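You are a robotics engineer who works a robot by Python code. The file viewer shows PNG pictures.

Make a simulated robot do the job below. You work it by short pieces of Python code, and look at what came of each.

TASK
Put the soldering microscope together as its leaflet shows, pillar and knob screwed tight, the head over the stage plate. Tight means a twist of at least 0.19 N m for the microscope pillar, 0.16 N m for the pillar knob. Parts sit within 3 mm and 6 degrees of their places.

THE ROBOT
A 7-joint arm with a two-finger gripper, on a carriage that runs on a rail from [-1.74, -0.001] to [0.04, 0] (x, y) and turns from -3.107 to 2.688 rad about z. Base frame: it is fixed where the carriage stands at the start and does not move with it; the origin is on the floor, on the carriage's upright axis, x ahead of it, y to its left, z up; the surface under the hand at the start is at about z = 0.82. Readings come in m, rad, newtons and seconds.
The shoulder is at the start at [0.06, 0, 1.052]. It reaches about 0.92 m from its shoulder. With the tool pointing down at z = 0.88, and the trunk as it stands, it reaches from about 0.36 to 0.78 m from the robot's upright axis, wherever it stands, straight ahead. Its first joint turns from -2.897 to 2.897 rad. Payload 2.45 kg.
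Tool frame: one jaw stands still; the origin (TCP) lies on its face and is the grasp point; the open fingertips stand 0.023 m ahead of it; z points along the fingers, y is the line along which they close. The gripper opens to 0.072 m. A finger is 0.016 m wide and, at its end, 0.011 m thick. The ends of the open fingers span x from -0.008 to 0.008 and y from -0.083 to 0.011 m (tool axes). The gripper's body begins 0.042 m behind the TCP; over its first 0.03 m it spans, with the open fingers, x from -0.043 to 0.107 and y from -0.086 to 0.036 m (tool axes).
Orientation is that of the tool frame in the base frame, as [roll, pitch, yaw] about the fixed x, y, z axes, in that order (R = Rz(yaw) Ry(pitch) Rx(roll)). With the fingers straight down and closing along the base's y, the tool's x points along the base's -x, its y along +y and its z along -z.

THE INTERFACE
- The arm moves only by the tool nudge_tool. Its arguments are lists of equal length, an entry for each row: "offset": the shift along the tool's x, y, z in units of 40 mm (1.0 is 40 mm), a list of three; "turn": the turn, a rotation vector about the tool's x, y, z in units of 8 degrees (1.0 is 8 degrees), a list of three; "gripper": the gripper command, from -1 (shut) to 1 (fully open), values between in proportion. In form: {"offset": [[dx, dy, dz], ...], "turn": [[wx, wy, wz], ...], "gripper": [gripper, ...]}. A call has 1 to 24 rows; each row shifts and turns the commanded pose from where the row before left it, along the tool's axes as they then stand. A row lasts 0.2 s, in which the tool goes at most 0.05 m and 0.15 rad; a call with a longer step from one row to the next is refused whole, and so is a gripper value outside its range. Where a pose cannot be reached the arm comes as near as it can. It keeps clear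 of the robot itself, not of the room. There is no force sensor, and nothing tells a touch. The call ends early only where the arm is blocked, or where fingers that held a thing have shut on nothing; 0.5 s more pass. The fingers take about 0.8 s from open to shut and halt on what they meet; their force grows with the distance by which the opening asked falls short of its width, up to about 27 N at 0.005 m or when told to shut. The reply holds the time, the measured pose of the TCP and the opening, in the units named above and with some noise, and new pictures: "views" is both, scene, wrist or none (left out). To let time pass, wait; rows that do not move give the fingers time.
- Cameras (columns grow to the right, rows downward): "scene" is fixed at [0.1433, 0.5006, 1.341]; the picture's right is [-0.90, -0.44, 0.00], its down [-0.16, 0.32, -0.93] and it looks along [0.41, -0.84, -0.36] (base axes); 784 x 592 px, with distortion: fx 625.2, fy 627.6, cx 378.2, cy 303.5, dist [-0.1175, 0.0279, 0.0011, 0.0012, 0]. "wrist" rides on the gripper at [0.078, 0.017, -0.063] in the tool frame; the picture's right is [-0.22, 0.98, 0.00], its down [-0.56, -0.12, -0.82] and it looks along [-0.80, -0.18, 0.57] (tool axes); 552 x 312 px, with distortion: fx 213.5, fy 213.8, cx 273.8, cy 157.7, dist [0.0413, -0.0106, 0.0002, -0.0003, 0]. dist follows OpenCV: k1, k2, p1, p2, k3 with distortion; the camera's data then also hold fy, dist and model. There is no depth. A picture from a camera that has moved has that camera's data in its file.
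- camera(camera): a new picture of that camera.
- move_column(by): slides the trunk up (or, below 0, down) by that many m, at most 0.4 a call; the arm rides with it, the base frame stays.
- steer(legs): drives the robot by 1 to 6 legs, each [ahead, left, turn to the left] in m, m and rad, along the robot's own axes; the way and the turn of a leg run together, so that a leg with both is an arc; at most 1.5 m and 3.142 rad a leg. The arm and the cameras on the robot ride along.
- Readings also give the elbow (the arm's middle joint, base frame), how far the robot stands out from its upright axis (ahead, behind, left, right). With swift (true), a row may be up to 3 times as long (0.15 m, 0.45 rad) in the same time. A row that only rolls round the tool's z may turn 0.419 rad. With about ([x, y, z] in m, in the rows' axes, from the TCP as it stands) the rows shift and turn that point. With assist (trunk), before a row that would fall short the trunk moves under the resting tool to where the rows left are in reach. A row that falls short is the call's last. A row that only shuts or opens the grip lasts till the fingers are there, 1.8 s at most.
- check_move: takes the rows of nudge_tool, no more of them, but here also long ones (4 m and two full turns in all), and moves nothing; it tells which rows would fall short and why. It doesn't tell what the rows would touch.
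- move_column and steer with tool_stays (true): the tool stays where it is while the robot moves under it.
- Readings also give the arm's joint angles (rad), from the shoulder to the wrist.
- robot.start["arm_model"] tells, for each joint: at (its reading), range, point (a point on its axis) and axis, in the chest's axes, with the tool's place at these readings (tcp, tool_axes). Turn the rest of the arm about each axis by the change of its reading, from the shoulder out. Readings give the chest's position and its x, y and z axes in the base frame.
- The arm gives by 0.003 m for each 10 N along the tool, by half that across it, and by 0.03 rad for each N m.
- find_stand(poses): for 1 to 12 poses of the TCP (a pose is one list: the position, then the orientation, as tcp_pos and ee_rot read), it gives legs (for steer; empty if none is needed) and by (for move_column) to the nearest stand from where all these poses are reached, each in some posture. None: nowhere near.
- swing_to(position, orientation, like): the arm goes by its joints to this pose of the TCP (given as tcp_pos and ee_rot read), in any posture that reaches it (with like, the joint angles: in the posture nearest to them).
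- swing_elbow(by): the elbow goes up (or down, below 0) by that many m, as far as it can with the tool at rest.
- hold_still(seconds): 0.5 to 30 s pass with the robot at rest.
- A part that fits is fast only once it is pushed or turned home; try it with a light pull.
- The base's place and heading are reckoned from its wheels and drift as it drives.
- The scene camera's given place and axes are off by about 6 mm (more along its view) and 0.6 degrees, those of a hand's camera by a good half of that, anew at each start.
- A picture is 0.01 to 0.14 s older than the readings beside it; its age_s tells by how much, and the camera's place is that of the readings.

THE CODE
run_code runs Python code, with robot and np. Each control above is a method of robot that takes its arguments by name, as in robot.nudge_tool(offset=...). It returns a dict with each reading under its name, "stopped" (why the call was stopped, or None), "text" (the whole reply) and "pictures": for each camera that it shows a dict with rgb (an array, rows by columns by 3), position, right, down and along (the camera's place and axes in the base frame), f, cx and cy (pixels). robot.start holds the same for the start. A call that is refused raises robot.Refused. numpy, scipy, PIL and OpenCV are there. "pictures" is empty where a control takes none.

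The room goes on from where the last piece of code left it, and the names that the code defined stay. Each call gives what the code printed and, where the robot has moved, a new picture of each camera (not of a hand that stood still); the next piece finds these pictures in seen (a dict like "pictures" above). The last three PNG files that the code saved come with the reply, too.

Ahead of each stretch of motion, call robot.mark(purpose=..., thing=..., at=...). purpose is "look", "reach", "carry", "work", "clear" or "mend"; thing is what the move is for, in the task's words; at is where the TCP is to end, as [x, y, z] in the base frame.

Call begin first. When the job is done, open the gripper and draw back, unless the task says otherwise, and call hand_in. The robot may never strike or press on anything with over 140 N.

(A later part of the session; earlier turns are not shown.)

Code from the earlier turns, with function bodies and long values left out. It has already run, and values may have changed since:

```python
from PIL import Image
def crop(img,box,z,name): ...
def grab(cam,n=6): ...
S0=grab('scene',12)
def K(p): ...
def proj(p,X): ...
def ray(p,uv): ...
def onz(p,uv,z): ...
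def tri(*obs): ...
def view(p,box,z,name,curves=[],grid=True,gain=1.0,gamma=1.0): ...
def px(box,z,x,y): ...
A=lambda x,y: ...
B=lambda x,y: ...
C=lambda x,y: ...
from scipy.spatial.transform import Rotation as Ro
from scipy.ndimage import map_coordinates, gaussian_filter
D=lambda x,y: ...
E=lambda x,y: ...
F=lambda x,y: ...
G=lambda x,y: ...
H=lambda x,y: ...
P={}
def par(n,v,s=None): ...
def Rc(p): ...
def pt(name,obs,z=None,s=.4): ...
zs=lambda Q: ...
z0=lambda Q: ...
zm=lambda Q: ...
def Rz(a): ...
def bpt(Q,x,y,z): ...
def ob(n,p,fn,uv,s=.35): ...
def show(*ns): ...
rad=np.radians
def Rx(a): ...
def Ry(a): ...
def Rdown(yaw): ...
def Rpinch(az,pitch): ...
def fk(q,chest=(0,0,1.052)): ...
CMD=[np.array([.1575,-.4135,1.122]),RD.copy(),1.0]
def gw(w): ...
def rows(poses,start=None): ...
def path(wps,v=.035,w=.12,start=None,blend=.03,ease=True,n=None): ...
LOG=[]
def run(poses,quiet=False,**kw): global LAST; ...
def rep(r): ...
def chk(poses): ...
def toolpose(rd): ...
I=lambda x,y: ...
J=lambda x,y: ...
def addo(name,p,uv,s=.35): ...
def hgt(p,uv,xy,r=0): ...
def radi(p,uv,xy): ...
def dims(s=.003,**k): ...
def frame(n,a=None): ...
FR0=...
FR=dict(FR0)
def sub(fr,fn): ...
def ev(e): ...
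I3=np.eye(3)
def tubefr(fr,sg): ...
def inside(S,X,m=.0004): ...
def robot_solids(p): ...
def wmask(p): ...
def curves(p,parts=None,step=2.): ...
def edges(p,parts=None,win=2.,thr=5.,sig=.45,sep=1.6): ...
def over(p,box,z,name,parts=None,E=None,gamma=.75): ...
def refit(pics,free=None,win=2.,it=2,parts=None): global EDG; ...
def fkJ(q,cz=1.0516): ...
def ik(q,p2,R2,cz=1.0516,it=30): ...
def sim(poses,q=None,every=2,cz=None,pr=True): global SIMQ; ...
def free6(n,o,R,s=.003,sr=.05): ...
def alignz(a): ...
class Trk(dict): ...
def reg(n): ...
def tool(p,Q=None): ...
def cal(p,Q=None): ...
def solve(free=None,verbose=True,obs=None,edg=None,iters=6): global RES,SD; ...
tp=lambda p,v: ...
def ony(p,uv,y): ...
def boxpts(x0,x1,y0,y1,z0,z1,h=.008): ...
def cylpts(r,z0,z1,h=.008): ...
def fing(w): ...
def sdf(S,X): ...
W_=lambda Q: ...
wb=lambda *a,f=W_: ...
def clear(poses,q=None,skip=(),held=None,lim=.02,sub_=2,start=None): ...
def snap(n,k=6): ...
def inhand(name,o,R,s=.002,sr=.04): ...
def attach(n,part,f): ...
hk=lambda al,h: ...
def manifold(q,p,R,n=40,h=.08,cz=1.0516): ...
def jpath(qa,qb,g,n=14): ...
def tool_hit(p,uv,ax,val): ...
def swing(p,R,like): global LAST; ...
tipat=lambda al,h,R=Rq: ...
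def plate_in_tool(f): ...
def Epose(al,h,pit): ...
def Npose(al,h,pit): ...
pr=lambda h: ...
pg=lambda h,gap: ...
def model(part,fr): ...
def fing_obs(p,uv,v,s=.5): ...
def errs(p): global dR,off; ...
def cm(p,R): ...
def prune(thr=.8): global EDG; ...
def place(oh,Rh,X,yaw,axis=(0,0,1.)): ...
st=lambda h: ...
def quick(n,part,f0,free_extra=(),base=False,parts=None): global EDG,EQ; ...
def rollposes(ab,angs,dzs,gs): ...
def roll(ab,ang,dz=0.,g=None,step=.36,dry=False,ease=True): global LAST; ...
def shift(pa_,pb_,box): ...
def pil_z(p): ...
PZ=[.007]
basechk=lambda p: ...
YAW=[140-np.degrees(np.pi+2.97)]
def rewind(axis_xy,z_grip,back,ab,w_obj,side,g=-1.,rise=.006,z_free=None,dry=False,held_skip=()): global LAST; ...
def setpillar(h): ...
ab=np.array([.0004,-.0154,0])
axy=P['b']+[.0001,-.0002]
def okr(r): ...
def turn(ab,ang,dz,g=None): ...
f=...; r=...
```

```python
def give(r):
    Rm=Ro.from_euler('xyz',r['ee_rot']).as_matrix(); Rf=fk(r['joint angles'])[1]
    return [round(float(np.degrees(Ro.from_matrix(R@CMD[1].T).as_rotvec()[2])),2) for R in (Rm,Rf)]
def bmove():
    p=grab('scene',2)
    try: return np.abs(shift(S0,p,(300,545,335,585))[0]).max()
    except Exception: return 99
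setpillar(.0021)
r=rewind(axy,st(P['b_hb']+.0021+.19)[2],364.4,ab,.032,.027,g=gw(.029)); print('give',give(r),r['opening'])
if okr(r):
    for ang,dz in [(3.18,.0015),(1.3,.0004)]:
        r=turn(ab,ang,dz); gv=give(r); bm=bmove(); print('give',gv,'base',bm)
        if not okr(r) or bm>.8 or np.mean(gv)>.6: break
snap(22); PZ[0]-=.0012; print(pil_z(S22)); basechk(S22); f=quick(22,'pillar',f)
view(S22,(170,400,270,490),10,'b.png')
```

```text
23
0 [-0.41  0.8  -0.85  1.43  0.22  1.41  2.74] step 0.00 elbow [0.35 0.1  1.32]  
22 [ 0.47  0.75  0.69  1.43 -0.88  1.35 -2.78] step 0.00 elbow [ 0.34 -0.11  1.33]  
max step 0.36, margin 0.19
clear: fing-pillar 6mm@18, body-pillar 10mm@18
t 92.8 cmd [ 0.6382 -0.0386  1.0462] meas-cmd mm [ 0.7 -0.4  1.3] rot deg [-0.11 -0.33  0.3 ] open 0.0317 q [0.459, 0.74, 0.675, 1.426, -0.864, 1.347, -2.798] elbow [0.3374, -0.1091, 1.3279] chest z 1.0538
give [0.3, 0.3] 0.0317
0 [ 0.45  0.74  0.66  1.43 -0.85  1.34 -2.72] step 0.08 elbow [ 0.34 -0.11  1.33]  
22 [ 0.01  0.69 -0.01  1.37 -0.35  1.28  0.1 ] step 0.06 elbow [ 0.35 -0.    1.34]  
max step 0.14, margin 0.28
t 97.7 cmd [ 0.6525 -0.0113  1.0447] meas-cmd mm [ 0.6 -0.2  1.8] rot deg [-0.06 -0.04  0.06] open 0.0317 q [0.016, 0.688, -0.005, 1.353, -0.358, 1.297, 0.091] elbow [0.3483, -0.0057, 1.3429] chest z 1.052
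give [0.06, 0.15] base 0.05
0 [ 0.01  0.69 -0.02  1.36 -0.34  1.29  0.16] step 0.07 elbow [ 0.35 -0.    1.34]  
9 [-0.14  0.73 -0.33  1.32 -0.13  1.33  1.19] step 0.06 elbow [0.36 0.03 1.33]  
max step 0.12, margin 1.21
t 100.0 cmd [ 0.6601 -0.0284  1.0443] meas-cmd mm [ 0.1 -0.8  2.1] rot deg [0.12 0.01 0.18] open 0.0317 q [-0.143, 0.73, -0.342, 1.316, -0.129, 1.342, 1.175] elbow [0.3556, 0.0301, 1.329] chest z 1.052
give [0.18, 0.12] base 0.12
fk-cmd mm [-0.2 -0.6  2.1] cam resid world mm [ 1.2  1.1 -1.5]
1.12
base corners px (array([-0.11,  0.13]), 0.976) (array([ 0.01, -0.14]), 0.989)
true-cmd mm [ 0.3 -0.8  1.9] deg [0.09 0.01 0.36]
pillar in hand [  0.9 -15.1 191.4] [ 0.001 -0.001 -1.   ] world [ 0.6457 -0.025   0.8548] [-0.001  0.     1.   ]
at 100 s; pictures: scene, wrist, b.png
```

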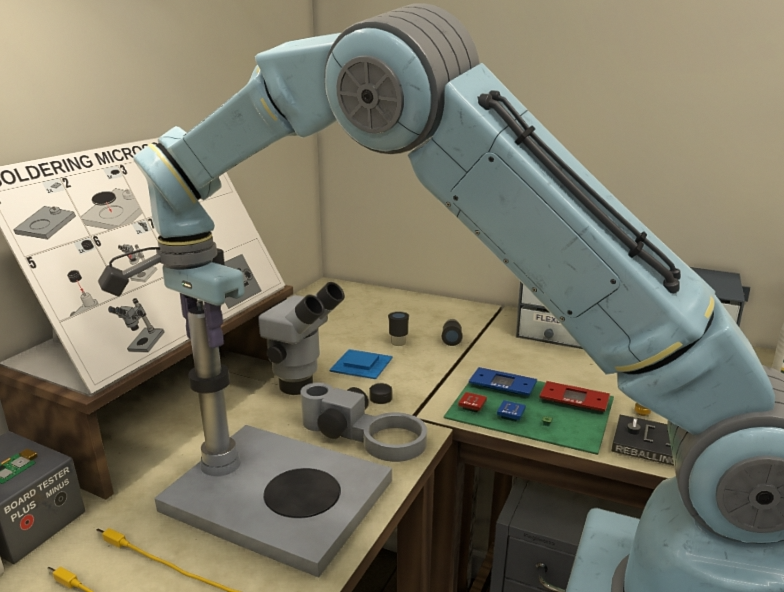

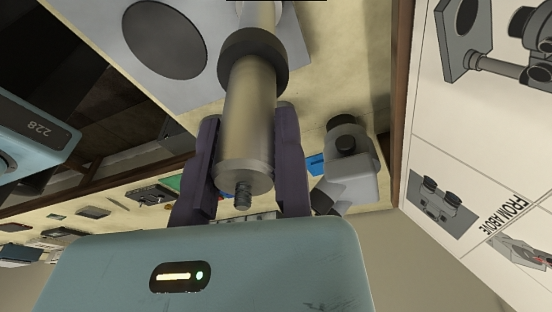

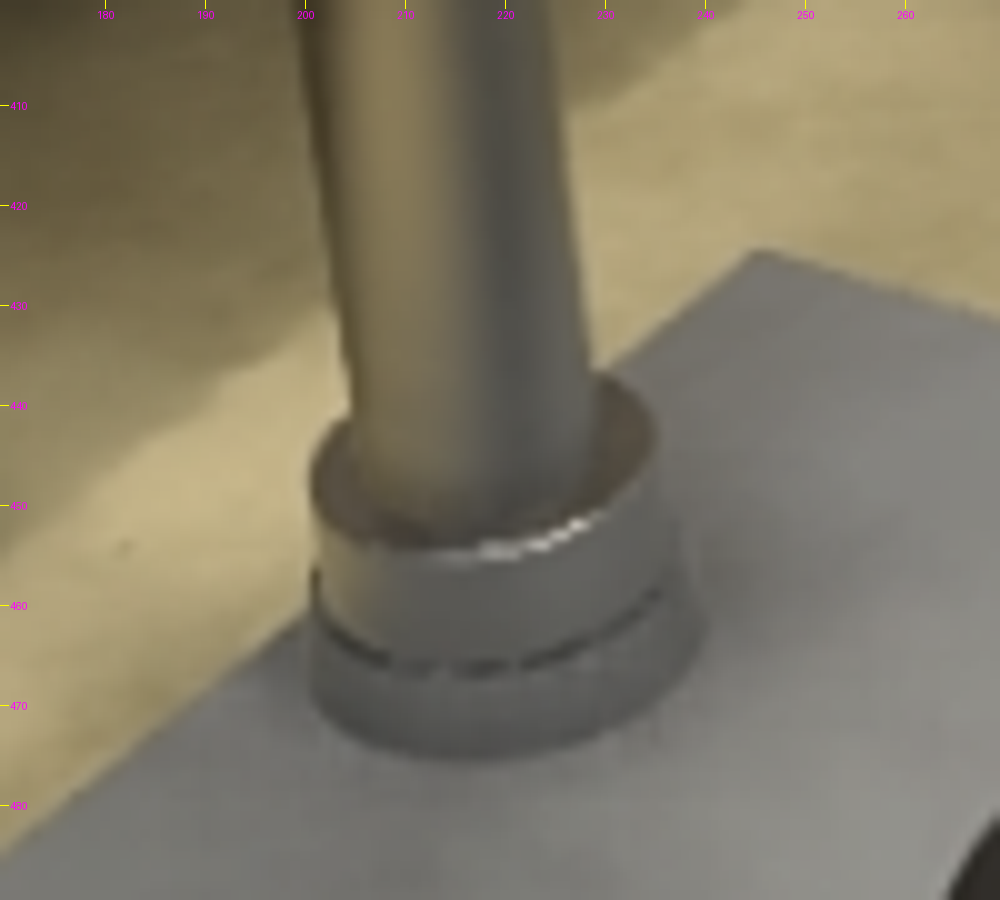

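```python
for ang in [.63,.63,.63]:
    r=turn(ab,ang,.0001); gv=give(r); bm=bmove(); print('give',gv,'base',bm)
    if not okr(r) or bm>.8 or np.mean(gv)>.6: break
snap(23); PZ[0]-=.0004; print(pil_z(S23)); basechk(S23); f=quick(23,'pillar',f)
def strip(ps,box,z,name,**k):
    ims=[]
    for p in ps: view(p,box,z,name,**k); ims.append(np.array(Image.open(name)))
    Image.fromarray(np.hstack(ims)).save(name)
strip([S21,S22,S23],(195,430,245,485),9,'b.png'); strip([W21,W22,W23],(205,130,285,225),6,'a.png')
```

```text
0 [-0.15  0.73 -0.36  1.32 -0.11  1.34  1.23] step 0.06 elbow [0.36 0.03 1.33]  
5 [-0.23  0.75 -0.51  1.35 -0.01  1.35  1.7 ] step 0.05 elbow [0.36 0.05 1.33]  
max step 0.10, margin 1.22
t 101.6 cmd [ 0.6551 -0.0365  1.0442] meas-cmd mm [-0.1  0.1  1.5] rot deg [ 0.06 -0.02  0.12] open 0.0317 q [-0.211, 0.74, -0.485, 1.34, -0.028, 1.351, 1.714] elbow [0.356, 0.0477, 1.3304] chest z 1.0525
give [0.12, 0.11] base 0.1
0 [-0.22  0.74 -0.5   1.35 -0.01  1.35  1.77] step 0.06 elbow [0.36 0.05 1.33]  
5 [-0.31  0.76 -0.66  1.39  0.1   1.36  2.24] step 0.05 elbow [0.36 0.07 1.33]  
max step 0.10, margin 0.77
t 103.3 cmd [ 0.6463 -0.0402  1.0441] meas-cmd mm [ 0.4 -0.5  1.4] rot deg [-0.08 -0.12  0.24] open 0.0317 q [-0.309, 0.761, -0.667, 1.384, 0.096, 1.37, 2.231] elbow [0.3558, 0.0719, 1.3265] chest z 1.0525
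give [0.24, 0.2] base 0.16
0 [-0.32  0.77 -0.69  1.39  0.11  1.37  2.29] step 0.05 elbow [0.36 0.07 1.32]  
5 [-0.41  0.8  -0.85  1.43  0.22  1.41  2.75] step 0.05 elbow [0.35 0.1  1.32]  
max step 0.10, margin 0.25
t 104.8 cmd [ 0.637 -0.038  1.044] meas-cmd mm [ 0.1 -0.4  2.6] rot deg [ 0.05 -0.1   0.35] open 0.0317 q [-0.415, 0.799, -0.857, 1.429, 0.22, 1.412, 2.737] elbow [0.3533, 0.096, 1.3156] chest z 1.0525
give [0.35, 0.46] base 0.19
fk-cmd mm [-0.4  0.3  2.5] cam resid world mm [ 2.5 -0.9 -0.6]
0.63
base corners px (array([-0.06,  0.19]), 0.984) (array([ 0.15, -0.09]), 0.988)
true-cmd mm [ 0.3 -0.3  2.1] deg [-0.04 -0.19  0.53]
pillar in hand [  0.1 -15.4 191.6] [ 0.001 -0.    -1.   ] world [ 0.6457 -0.025   0.8545] [-0.002  0.     1.   ]
at 105 s; pictures: scene, wrist, b.png, a.png
```

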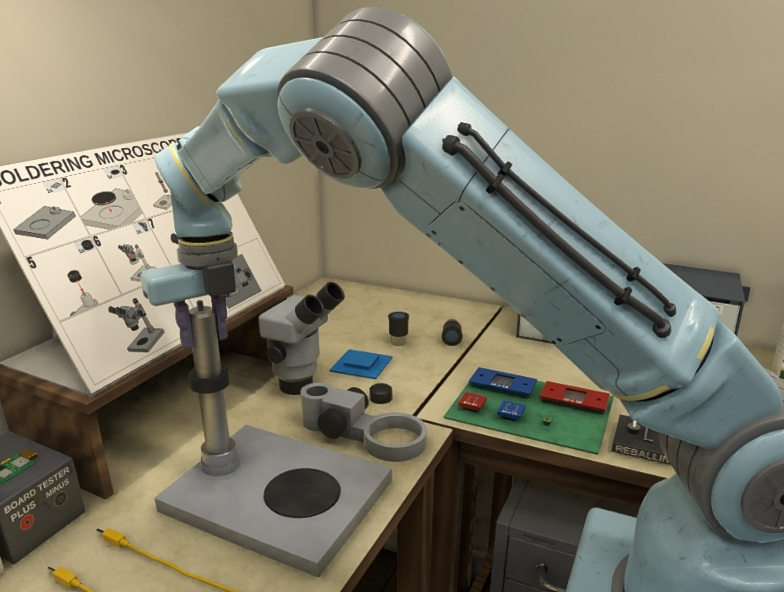

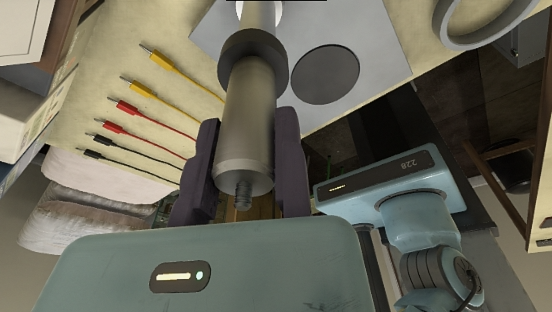

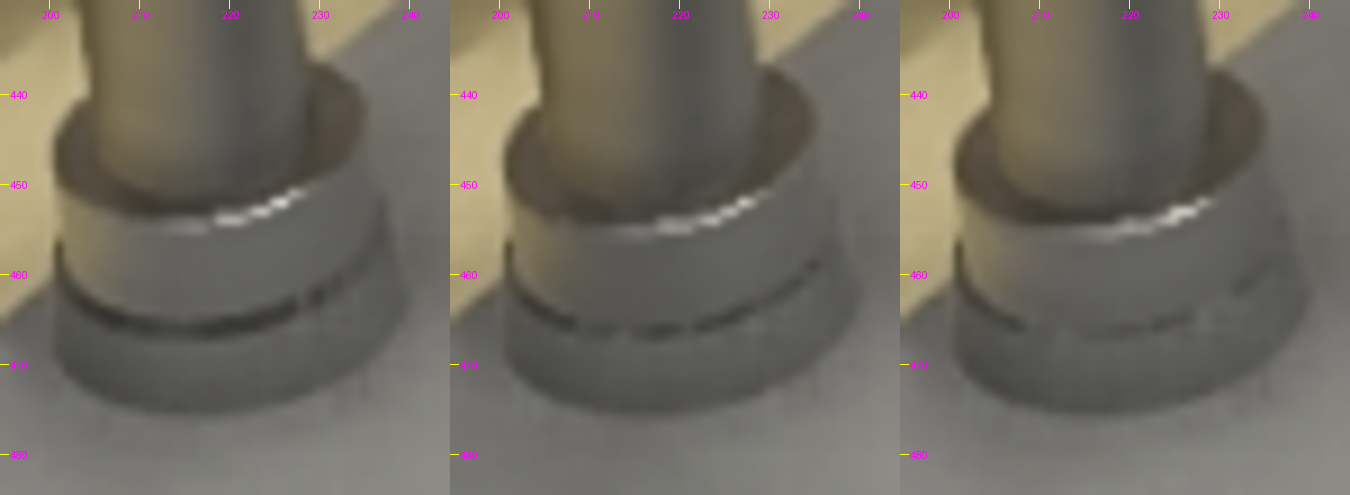

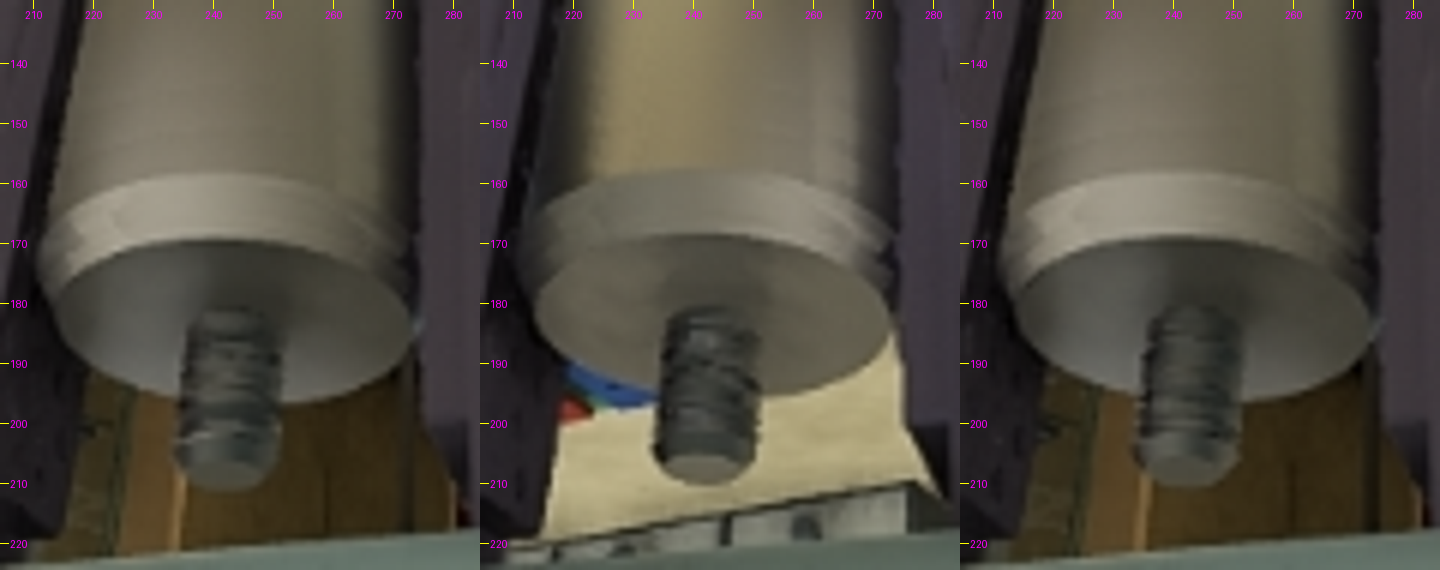

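```python
setpillar(.0005)
r=rewind(axy,st(P['b_hb']+.0005+.19)[2],270,ab,.032,.027,g=gw(.0285)); print('give',give(r),r['opening']); snap(24); f=quick(24,'pillar',f)
if okr(r):
    for ang in [.29,.29]:
        r=turn(ab,ang,.0003); gv=give(r); bm=bmove(); print('give',gv,'base',bm)
        if not okr(r) or bm>.8 or np.mean(gv)>.8: break
snap(25); print(pil_z(S24),pil_z(S25)); basechk(S25); f=quick(25,'pillar',f)
strip([W24,W25],(205,110,285,225),8,'a.png')
```

```text
19
0 [-0.42  0.8  -0.86  1.43  0.22  1.41  2.74] step 0.01 elbow [0.35 0.1  1.32]  
18 [ 0.25  0.66  0.36  1.46 -0.6   1.25 -1.23] step 0.00 elbow [ 0.33 -0.06  1.35]  
max step 0.35, margin 0.26
clear: fing-pillar -1mm@14, body-pillar 10mm@14
t 109.9 cmd [ 0.632  -0.0168  1.0446] meas-cmd mm [-0.1  1.8  1.3] rot deg [-0.27  0.11  0.22] open 0.0317 q [0.246, 0.661, 0.36, 1.45, -0.604, 1.267, -1.237] elbow [0.3322, -0.0517, 1.3513] chest z 1.0522
give [0.22, 0.27] 0.0317
fk-cmd mm [-0.   2.   3.1] cam resid world mm [ 0.8  0.9 -0.8]
true-cmd mm [0.4 1.3 2.5] deg [-0.28  0.03  0.26]
pillar in hand [  0.6 -15.6 192.4] [ 0.004  0.    -1.   ] world [ 0.6455 -0.0247  0.8547] [-0.002  0.002  1.   ]
0 [ 0.24  0.66  0.34  1.46 -0.59  1.25 -1.16] step 0.07 elbow [ 0.33 -0.05  1.35]  
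2 [ 0.2   0.66  0.3   1.45 -0.55  1.25 -0.97] step 0.07 elbow [ 0.33 -0.05  1.35]  
max step 0.13, margin 1.11
t 110.9 cmd [ 0.6348 -0.0133  1.0443] meas-cmd mm [-0.5  0.9  2. ] rot deg [-0.01  0.06  0.11] open 0.0317 q [0.201, 0.66, 0.291, 1.438, -0.557, 1.265, -0.977] elbow [0.3351, -0.0448, 1.3497] chest z 1.0522
give [0.11, 0.09] base 0.34
0 [ 0.19  0.66  0.28  1.44 -0.54  1.25 -0.91] step 0.07 elbow [ 0.34 -0.04  1.35]  
2 [ 0.16  0.66  0.23  1.43 -0.51  1.25 -0.71] step 0.06 elbow [ 0.34 -0.04  1.35]  
max step 0.13, margin 1.12
t 111.8 cmd [ 0.6386 -0.0109  1.044 ] meas-cmd mm [-0.2  0.8  0.6] rot deg [-0.02  0.12  0.22] open 0.0317 q [0.154, 0.661, 0.225, 1.422, -0.51, 1.265, -0.723] elbow [0.3355, -0.036, 1.349] chest z 1.0522
give [0.22, 0.43] base 0.34
fk-cmd mm [-0.1  0.9  3.6] cam resid world mm [ 0.6  1.1 -1.8]
0.78 0.79
base corners px (array([ 0.  , -0.34]), 0.974) (array([ 0.25, -0.08]), 0.982)
true-cmd mm [-0.2  0.7  2.4] deg [-0.07  0.12  0.46]
pillar in hand [ -0.1 -15.5 191.4] [ 0.004  0.001 -1.   ] world [ 0.6451 -0.0241  0.855 ] [-0.002 -0.     1.   ]
at 112 s; pictures: scene, wrist, a.png
```

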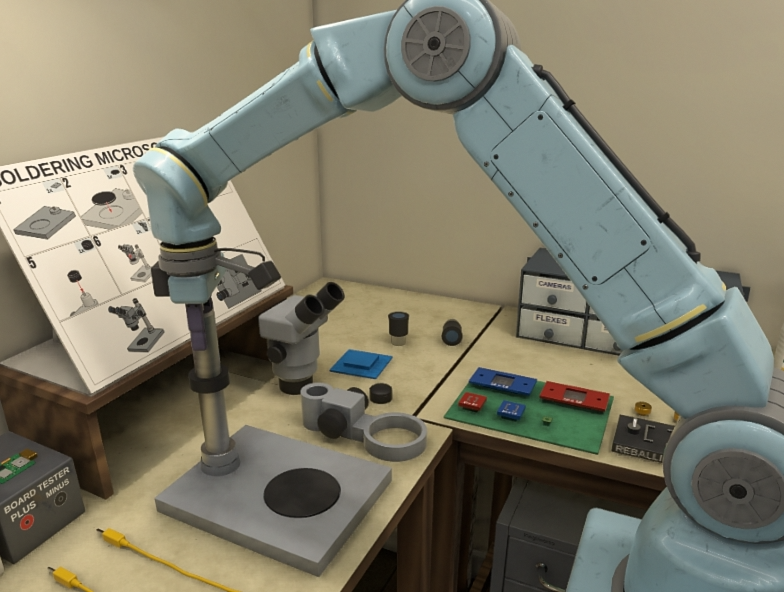

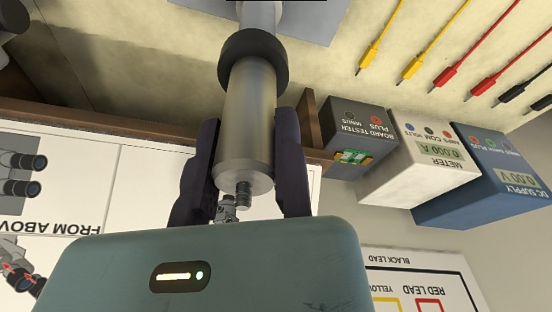

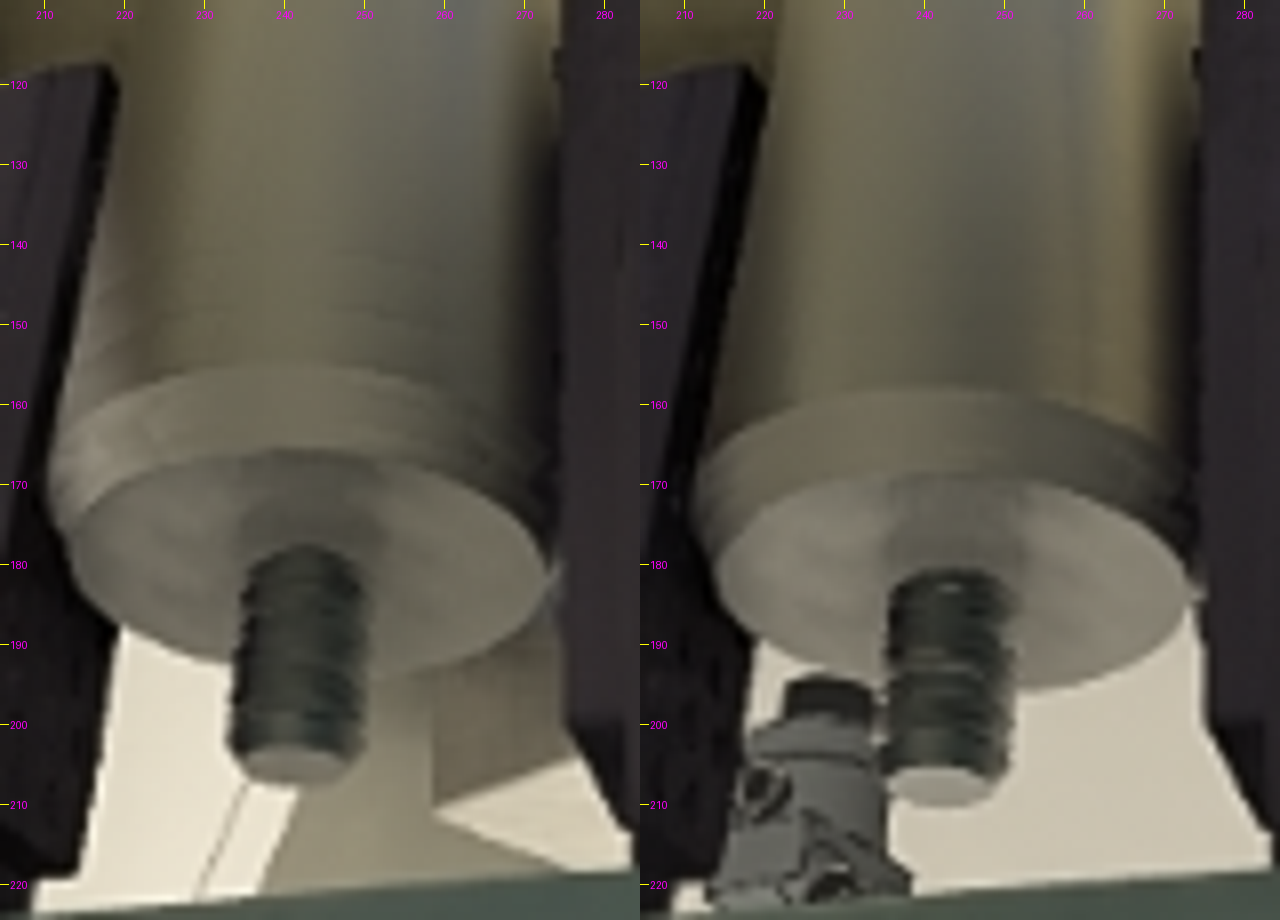

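```python
def topface(p,part='pillar',h='p_ht',r=.014,n=200):
    o,R=p['fr'][part](P); t,Rt=tool(p); c=o+R[:,2]*P[h]; g=np.linspace(-r,r,n); U,V=np.meshgrid(g,g)
    X=c+U.reshape(-1,1)*Rt[:,1]-V.reshape(-1,1)*Rt[:,0]; uv=proj(cal(p),X); G_=p['rgb'].astype(float).mean(2)
    a=map_coordinates(G_,[uv[:,1],uv[:,0]],order=3).reshape(n,n); m=(np.hypot(U,V)<r*.9)&~((np.abs(U)<.0055)&(V>-.006))
    b=gaussian_filter(a*m,18)/(gaussian_filter(m*1.,18)+1e-6); return np.where(m,(a/(b+1e-6)-1),0)
def tf(ps,name,gain=2500,**k): Image.fromarray(np.clip(128+gain*np.hstack([topface(p,**k) for p in ps]),0,255).astype(np.uint8)).resize((400*len(ps),400)).save(name)
tf([W22,W23,W24,W25],'a.png')
```

```text
at 112 s; pictures: a.png
```

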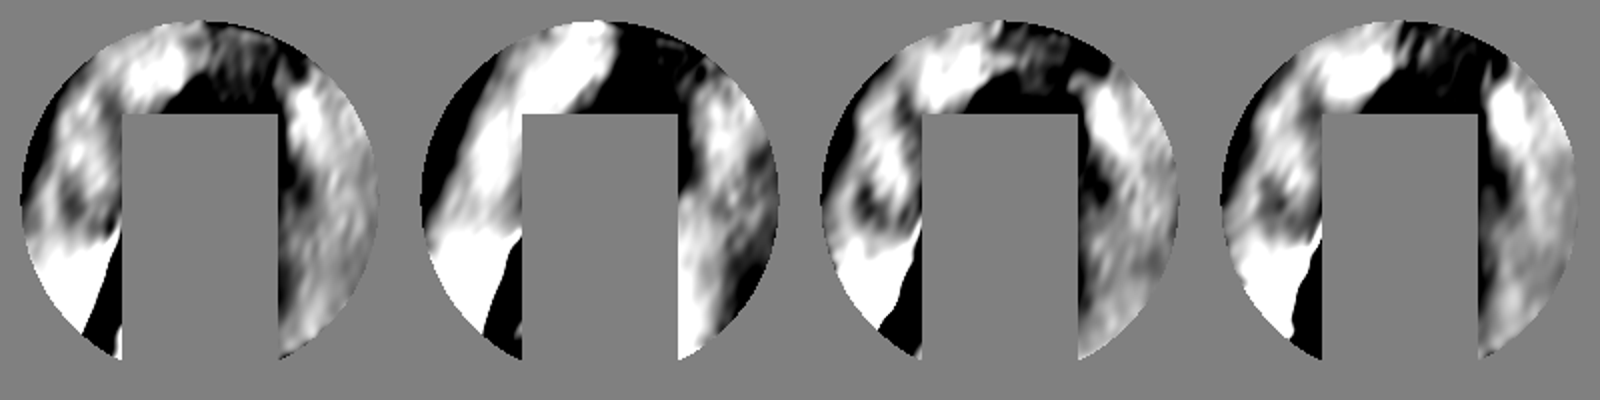

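```python
for ang in [.44,.44,.44]:
    r=turn(ab,ang,0); gv=give(r); bm=bmove(); print('give',gv,'base',bm)
    if not okr(r) or bm>.8 or np.mean(gv)>.7: break
snap(26); print(pil_z(S26),YAW); basechk(S26); f=quick(26,'pillar',f)
strip([S23,S25,S26],(195,430,245,485),9,'b.png')
```

```text
0 [ 0.14  0.66  0.21  1.43 -0.49  1.26 -0.65] step 0.07 elbow [ 0.34 -0.03  1.35]  
3 [ 0.09  0.67  0.12  1.4  -0.44  1.27 -0.33] step 0.06 elbow [ 0.34 -0.02  1.35]  
max step 0.13, margin 1.14
t 113.1 cmd [ 0.6451 -0.0094  1.044 ] meas-cmd mm [-0.7  0.8  1. ] rot deg [0.03 0.12 0.28] open 0.0317 q [0.086, 0.672, 0.119, 1.395, -0.438, 1.274, -0.337] elbow [0.3398, -0.0216, 1.3461] chest z 1.0522
give [0.28, 0.27] base 0.35
0 [ 0.08  0.67  0.1   1.39 -0.42  1.27 -0.27] step 0.07 elbow [ 0.34 -0.02  1.35]  
3 [ 0.03  0.69  0.01  1.37 -0.37  1.28  0.05] step 0.06 elbow [ 0.35 -0.01  1.34]  
max step 0.13, margin 1.17
t 114.5 cmd [ 0.6517 -0.0109  1.044 ] meas-cmd mm [ 0.  -0.4  1.8] rot deg [0.01 0.12 0.5 ] open 0.0317 q [0.024, 0.686, 0.01, 1.361, -0.367, 1.292, 0.035] elbow [0.3475, -0.0053, 1.3414] chest z 1.0522
give [0.5, 0.37] base 0.31
0 [ 0.01  0.69 -0.01  1.36 -0.35  1.28  0.11] step 0.07 elbow [ 0.35 -0.    1.34]  
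3 [-0.03  0.7  -0.1   1.34 -0.29  1.3   0.42] step 0.06 elbow [0.35 0.01 1.34]  
max step 0.12, margin 1.20
t 115.7 cmd [ 0.657 -0.015  1.044] meas-cmd mm [1.4 0.9 0.3] rot deg [0.15 0.09 0.5 ] open 0.0317 q [-0.033, 0.702, -0.101, 1.335, -0.293, 1.309, 0.405] elbow [0.3509, 0.0051, 1.3394] chest z 1.0522
give [0.5, 0.39] base 0.17
fk-cmd mm [-0.6  0.9  1.5] cam resid world mm [ 0.7  0.4 -0.8]
0.68 [np.float64(-49.00687713345249)]
base corners px (array([ 0.06, -0.16]), 0.97) (array([ 0.16, -0.07]), 0.976)
true-cmd mm [0.1 0.6 1.8] deg [0.02 0.03 0.57]
pillar in hand [ -0.5 -15.4 191.4] [ 0.001 -0.001 -1.   ] world [ 0.6458 -0.0249  0.8544] [-0.001 -0.     1.   ]
at 116 s; pictures: scene, wrist, b.png
```

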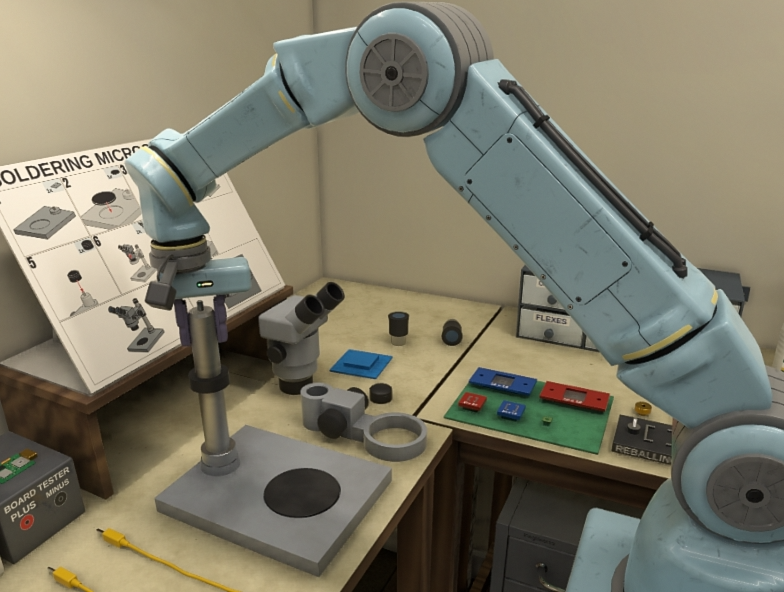

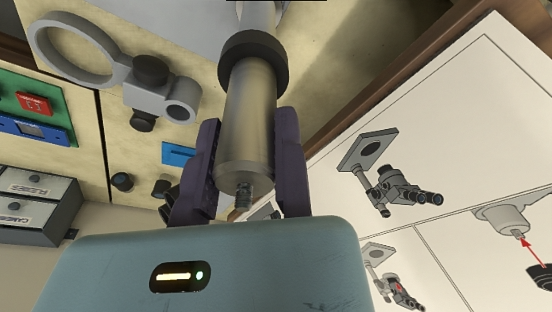

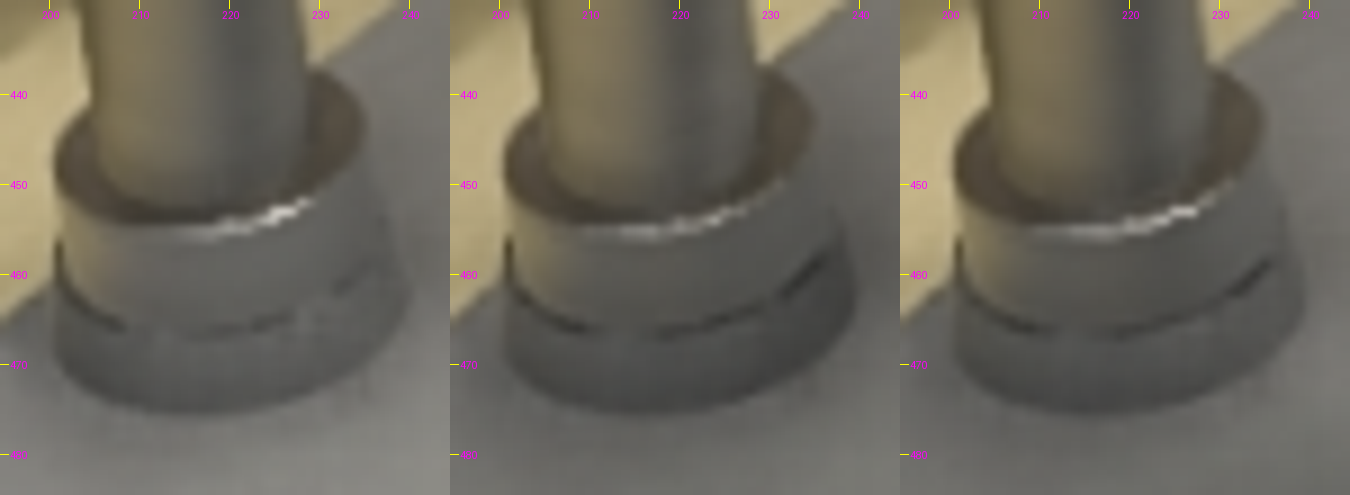

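```python
run([(CMD[0],CMD[1],-1.)]); print('give',give(LAST))
for ang in [.2,.29]:
    r=turn(ab,ang,0); gv=give(r); bm=bmove(); print('give',gv,'base',bm)
    if not okr(r) or bm>.8: break
snap(27); print(pil_z(S27),YAW); basechk(S27); f=quick(27,'pillar',f)
strip([W26,W27],(205,110,285,225),8,'a.png')
```

```text
t 116.3 cmd [ 0.657 -0.015  1.044] meas-cmd mm [1.4 0.8 0.3] rot deg [0.02 0.06 0.39] open 0.0317 q [-0.033, 0.702, -0.101, 1.333, -0.293, 1.309, 0.405] elbow [0.3509, 0.0051, 1.3394] chest z 1.0522
give [0.39, 0.4]
0 [-0.04  0.7  -0.12  1.34 -0.28  1.3   0.46] step 0.05 elbow [0.35 0.01 1.34]  
2 [-0.06  0.71 -0.15  1.33 -0.25  1.31  0.58] step 0.04 elbow [0.35 0.01 1.34]  
max step 0.08, margin 1.23
t 117.2 cmd [ 0.6587 -0.0176  1.044 ] meas-cmd mm [1.  0.9 1.5] rot deg [-0.04 -0.05  1.07] open 0.0317 q [-0.058, 0.707, -0.15, 1.326, -0.26, 1.314, 0.564] elbow [0.3523, 0.0118, 1.3373] chest z 1.0522
give [1.07, 1.1] base 0.13
0 [-0.07  0.71 -0.17  1.33 -0.24  1.31  0.64] step 0.08 elbow [0.35 0.01 1.34]  
2 [-0.09  0.72 -0.23  1.32 -0.2   1.32  0.82] step 0.06 elbow [0.35 0.02 1.33]  
max step 0.12, margin 1.24
t 118.1 cmd [ 0.6602 -0.0218  1.044 ] meas-cmd mm [0.7 0.3 1.1] rot deg [-0.16 -0.07  0.96] open 0.0317 q [-0.093, 0.717, -0.227, 1.318, -0.208, 1.325, 0.808] elbow [0.3516, 0.017, 1.3331] chest z 1.0522
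give [0.96, 0.84] base 0.12
fk-cmd mm [0.  0.9 2.4] cam resid world mm [2.7 0.2 0.2]
0.74 [np.float64(-77.08180909486283)]
base corners px (array([ 0.04, -0.14]), 0.974) (array([ 0.19, -0.03]), 0.969)
true-cmd mm [0.2 0.5 2.1] deg [-0.04 -0.05  1.07]
pillar in hand [  0.5 -15.5 191.4] [-0.001  0.    -1.   ] world [ 0.6455 -0.0247  0.8546] [-0.  0.  1.]
at 118 s; pictures: scene, wrist, a.png
```

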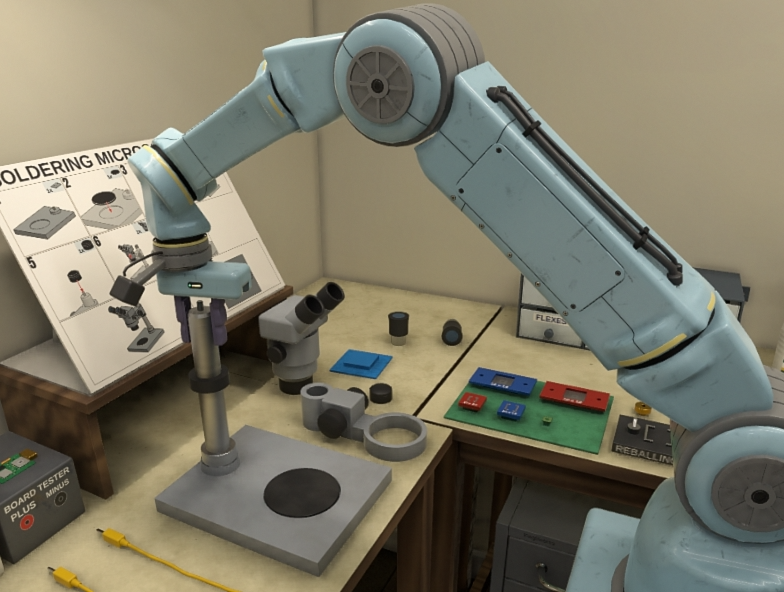

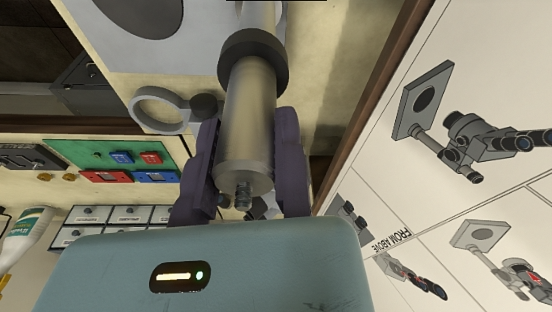

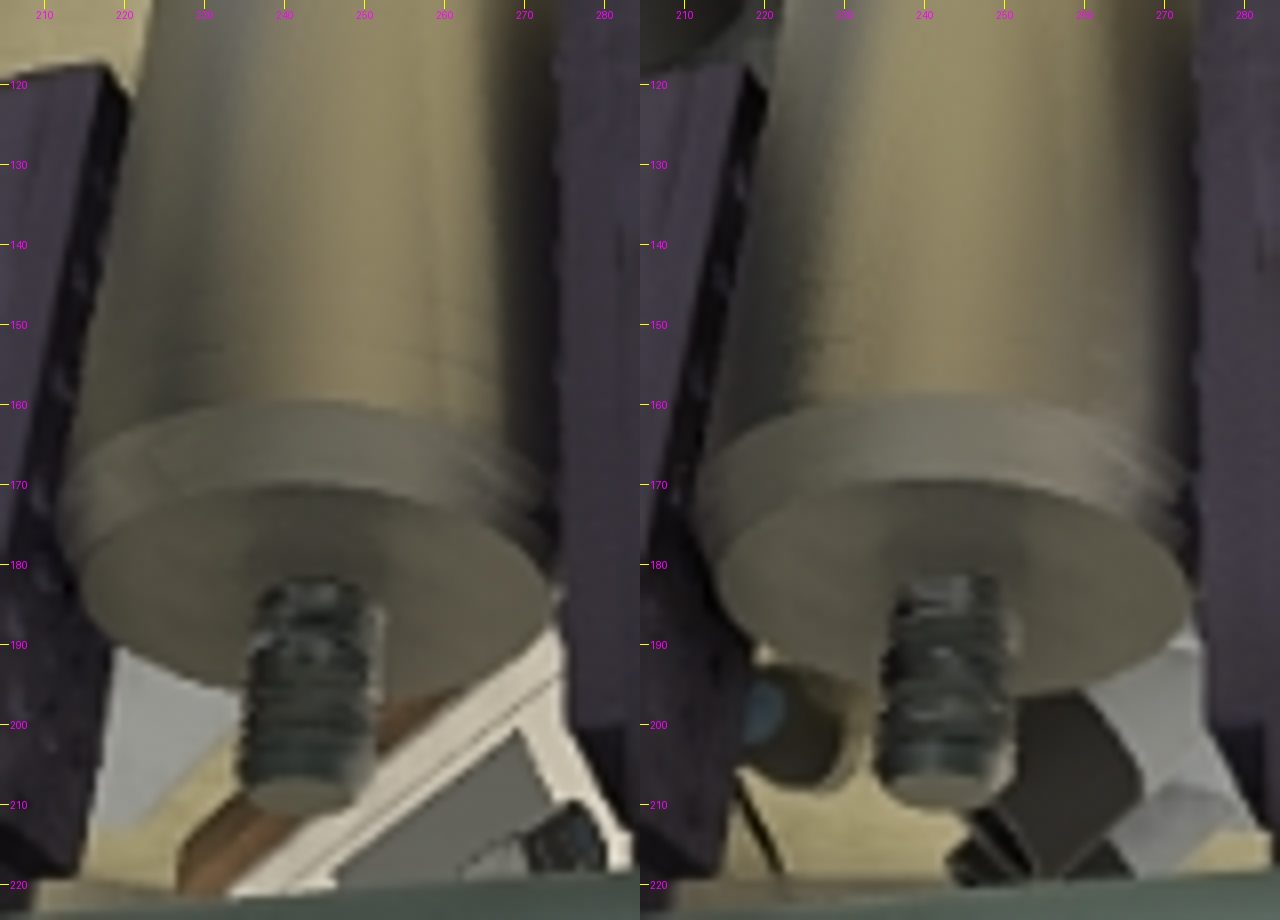

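```python
par('piF',[.6455,-.0247,.8546],.001); FR['pillar']=lambda Q:(Q['piF'],I3)
show('br','bra','r_ri','r_ro','r_bw','r_bx','r_kx','r_kr','r_kz','r_Ri','r_H')
zt=float(P['zt']); brp=lambda x,y,z:FR0['bracket'](P)[0]+FR0['bracket'](P)[1]@np.array([x,y,z])
p0,R0=CMD[0].copy(),CMD[1].copy(); g=gw(.056)
pa=[(p0,R0,g)]
pa+=path([(p0+R0@[0,.008,-.006],),(p0+R0@[-.035,.010,-.025],),([.60,-.13,1.06],Rdown(-35)),(brp(-.079,.028,.17),Rdown(0)),(brp(-.079,.028,.09),)],start=pa[0],v=.04,w=.13,blend=.03)
sim(pa,every=5); clear(pa)
```

```text
br [ 0.5992 -0.2014] +- [0.0002 0.0002]
bra 0.0028 +- 0.0008
r_ri 0.0157 +- 0.0001
r_ro 0.0249 +- 0.0001
r_bw 0.0213 +- 0.0001
r_bx 0.0699 +- 0.0002
r_kx 0.0448 +- 0.0001
r_kr 0.0208 +- 0.0001
r_kz 0.0295 +- 0.0001
r_Ri 0.0381 +- 0.0
r_H 0.0231 +- 0.0001
0 [-0.09  0.72 -0.23  1.32 -0.2   1.32  0.82] step 0.01 elbow [0.35 0.02 1.33]  
5 [ 0.08  0.65 -0.14  1.38 -0.28  1.32  0.34] step 0.12 elbow [ 0.33 -0.03  1.35]  
10 [ 0.3   0.55  0.02  1.69 -0.29  1.05 -0.26] step 0.11 elbow [ 0.29 -0.07  1.38]  
15 [ 0.42  0.68  0.08  1.89 -0.26  0.66 -0.45] step 0.05 elbow [ 0.32 -0.11  1.34]  
max step 0.13, margin 0.67
clear: fing-pillar -3mm@0, body-pillar 9mm@0, fing-bracket 14mm@15
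at 118 s; pictures: none, as the robot has not moved
```

```python
clear(pa[2:],start=pa[1])
robot.mark(purpose='reach',thing='focus bracket',at=brp(-.079,.02,.027).tolist())
run(pa); snap(28); over(W28,(100,0,420,230),4.5,'a.png')
```

```text
clear: fing-pillar 10mm@0, fing-bracket 14mm@13
t 122.1 cmd [ 0.5201 -0.1736  0.9102] meas-cmd mm [0.5 0.  2.3] rot deg [0.03 0.17 0.03] open 0.0556 q [0.412, 0.675, 0.072, 1.89, -0.251, 0.672, -0.464] elbow [0.3207, -0.1075, 1.3448] chest z 1.0522
fk-cmd mm [0.2 1.3 3.1] cam resid world mm [ 2.   0.4 -3. ]
at 122 s; pictures: scene, wrist, a.png
```

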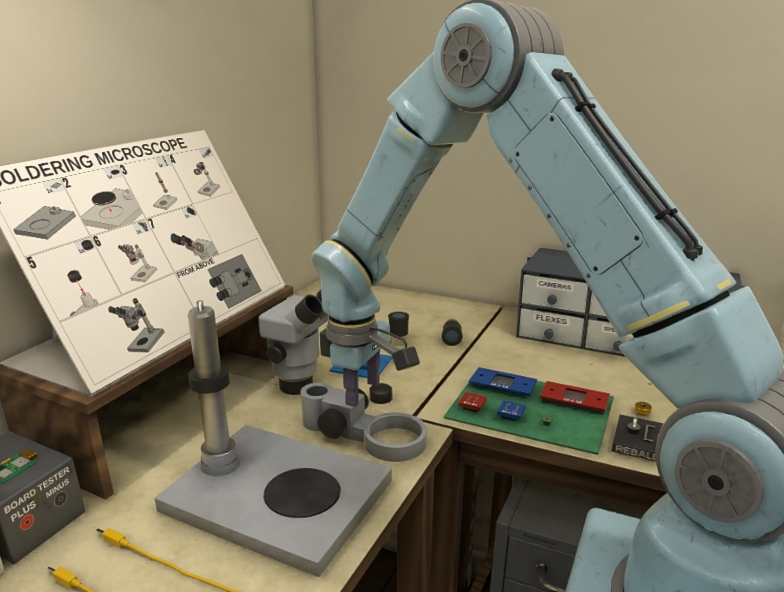

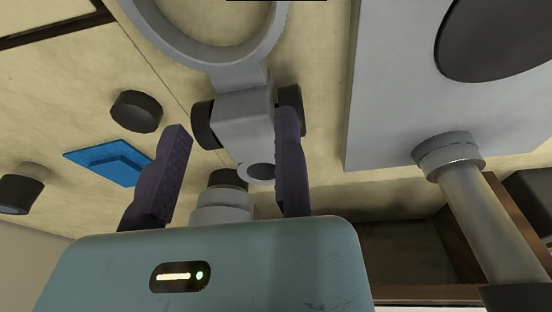

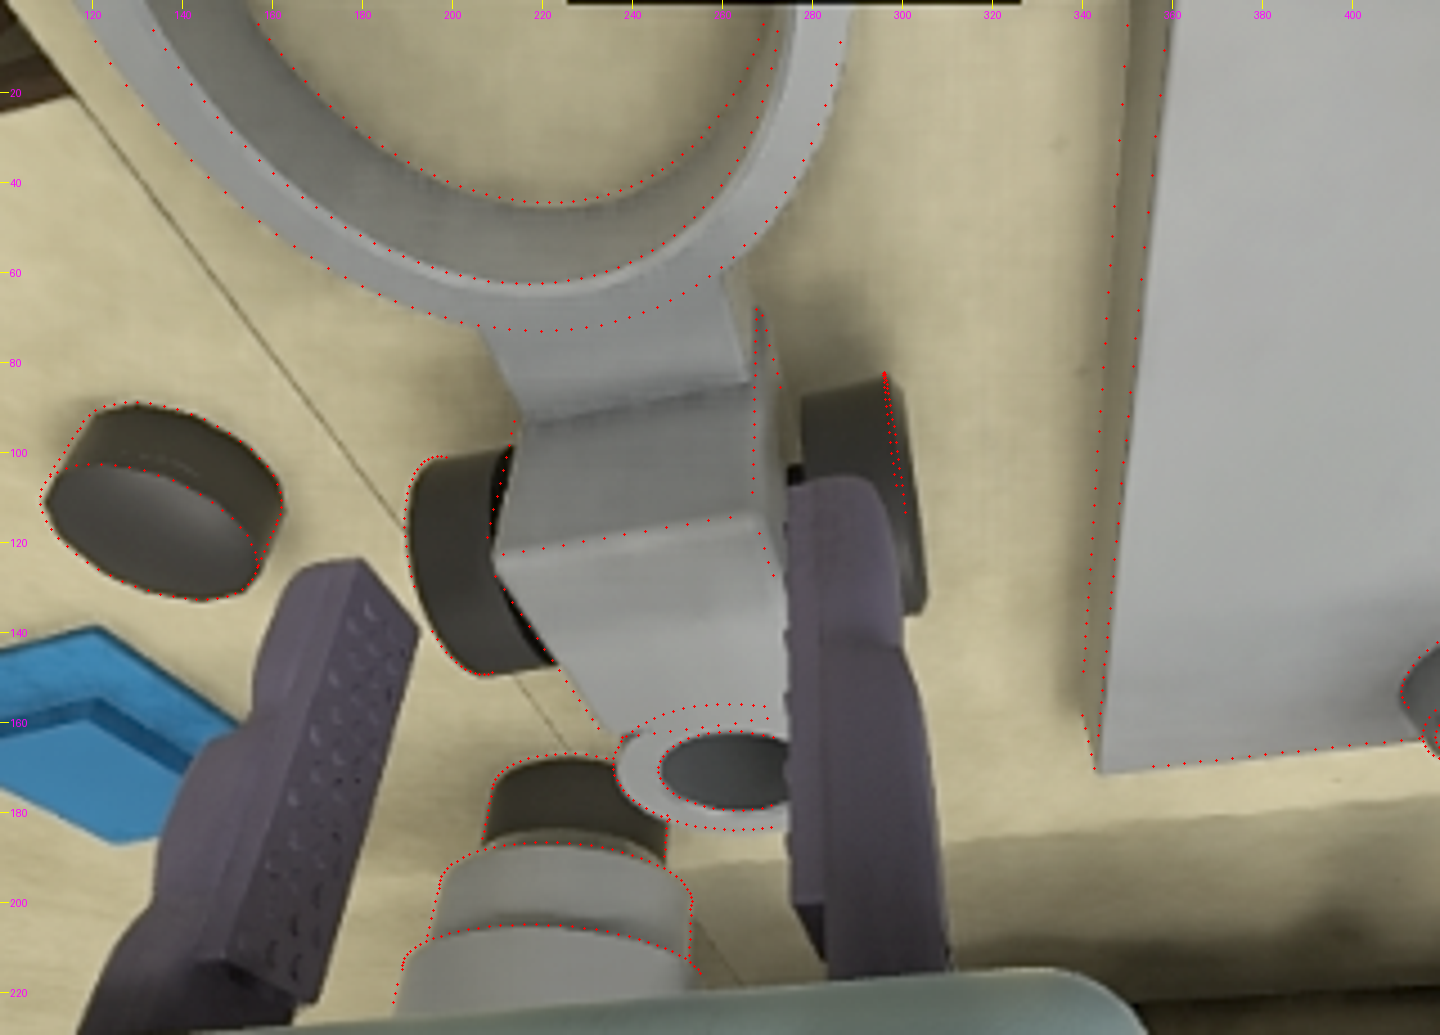

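```python
refit([W28],win=3,it=1); refit([W28],win=2,it=1); refit([S28],win=1.5,it=1,parts=['pillar','base']); prune(); solve(); errs(W28)
show('br','bra','r_ri','r_bw','r_bx','r_kx','r_kr','r_Ri','r_Ro','r_d','r_H','r_h','piF','b','ba','kn','k_r','k_h')
o,R=FR0['bracket'](P); w=cal(W28)
for u in [(478,327),(524,427),(722,275),(748,382)]: print((R.T@(onz(w,px((100,0),4.5,*u),o[2]+P['r_H'])-o)*1000).round(1))
view(W28,(190,40,310,135),11,'a.png',gain=1.4,gamma=1.5)
```

```text
rms 0.52 n 12008 it 5
rms 0.51 n 11988 it 5
rms 0.51 n 12543 it 5
rms 0.51 n 12511 it 5
true-cmd mm [0.3 0.2 2.5] deg [0.12 0.26 0.05]
br [ 0.5992 -0.2014] +- [0.0002 0.0002]
bra 0.0027 +- 0.0007
r_ri 0.0157 +- 0.0001
r_bw 0.0212 +- 0.0001
r_bx 0.0697 +- 0.0001
r_kx 0.0448 +- 0.0001
r_kr 0.0208 +- 0.0
r_Ri 0.0381 +- 0.0
r_Ro 0.046 +- 0.0
r_d 0.1299 +- 0.0001
r_H 0.023 +- 0.0
r_h 0.055 +- 0.0001
piF [ 0.6455 -0.0246  0.8546] +- [0.0002 0.0002 0.0002]
b [ 0.6452 -0.0246] +- [0.0002 0.0002]
ba 0.0008 +- 0.0006
kn [ 0.5445 -0.3081] +- [0.0001 0.0002]
k_r 0.0186 +- 0.0
k_h 0.0177 +- 0.0001
[-88.2 -19.4  23. ]
[-69.1 -20.7  23. ]
[-88.3  20.   23. ]
[-69.6  19.3  23. ]
at 122 s; pictures: a.png
```

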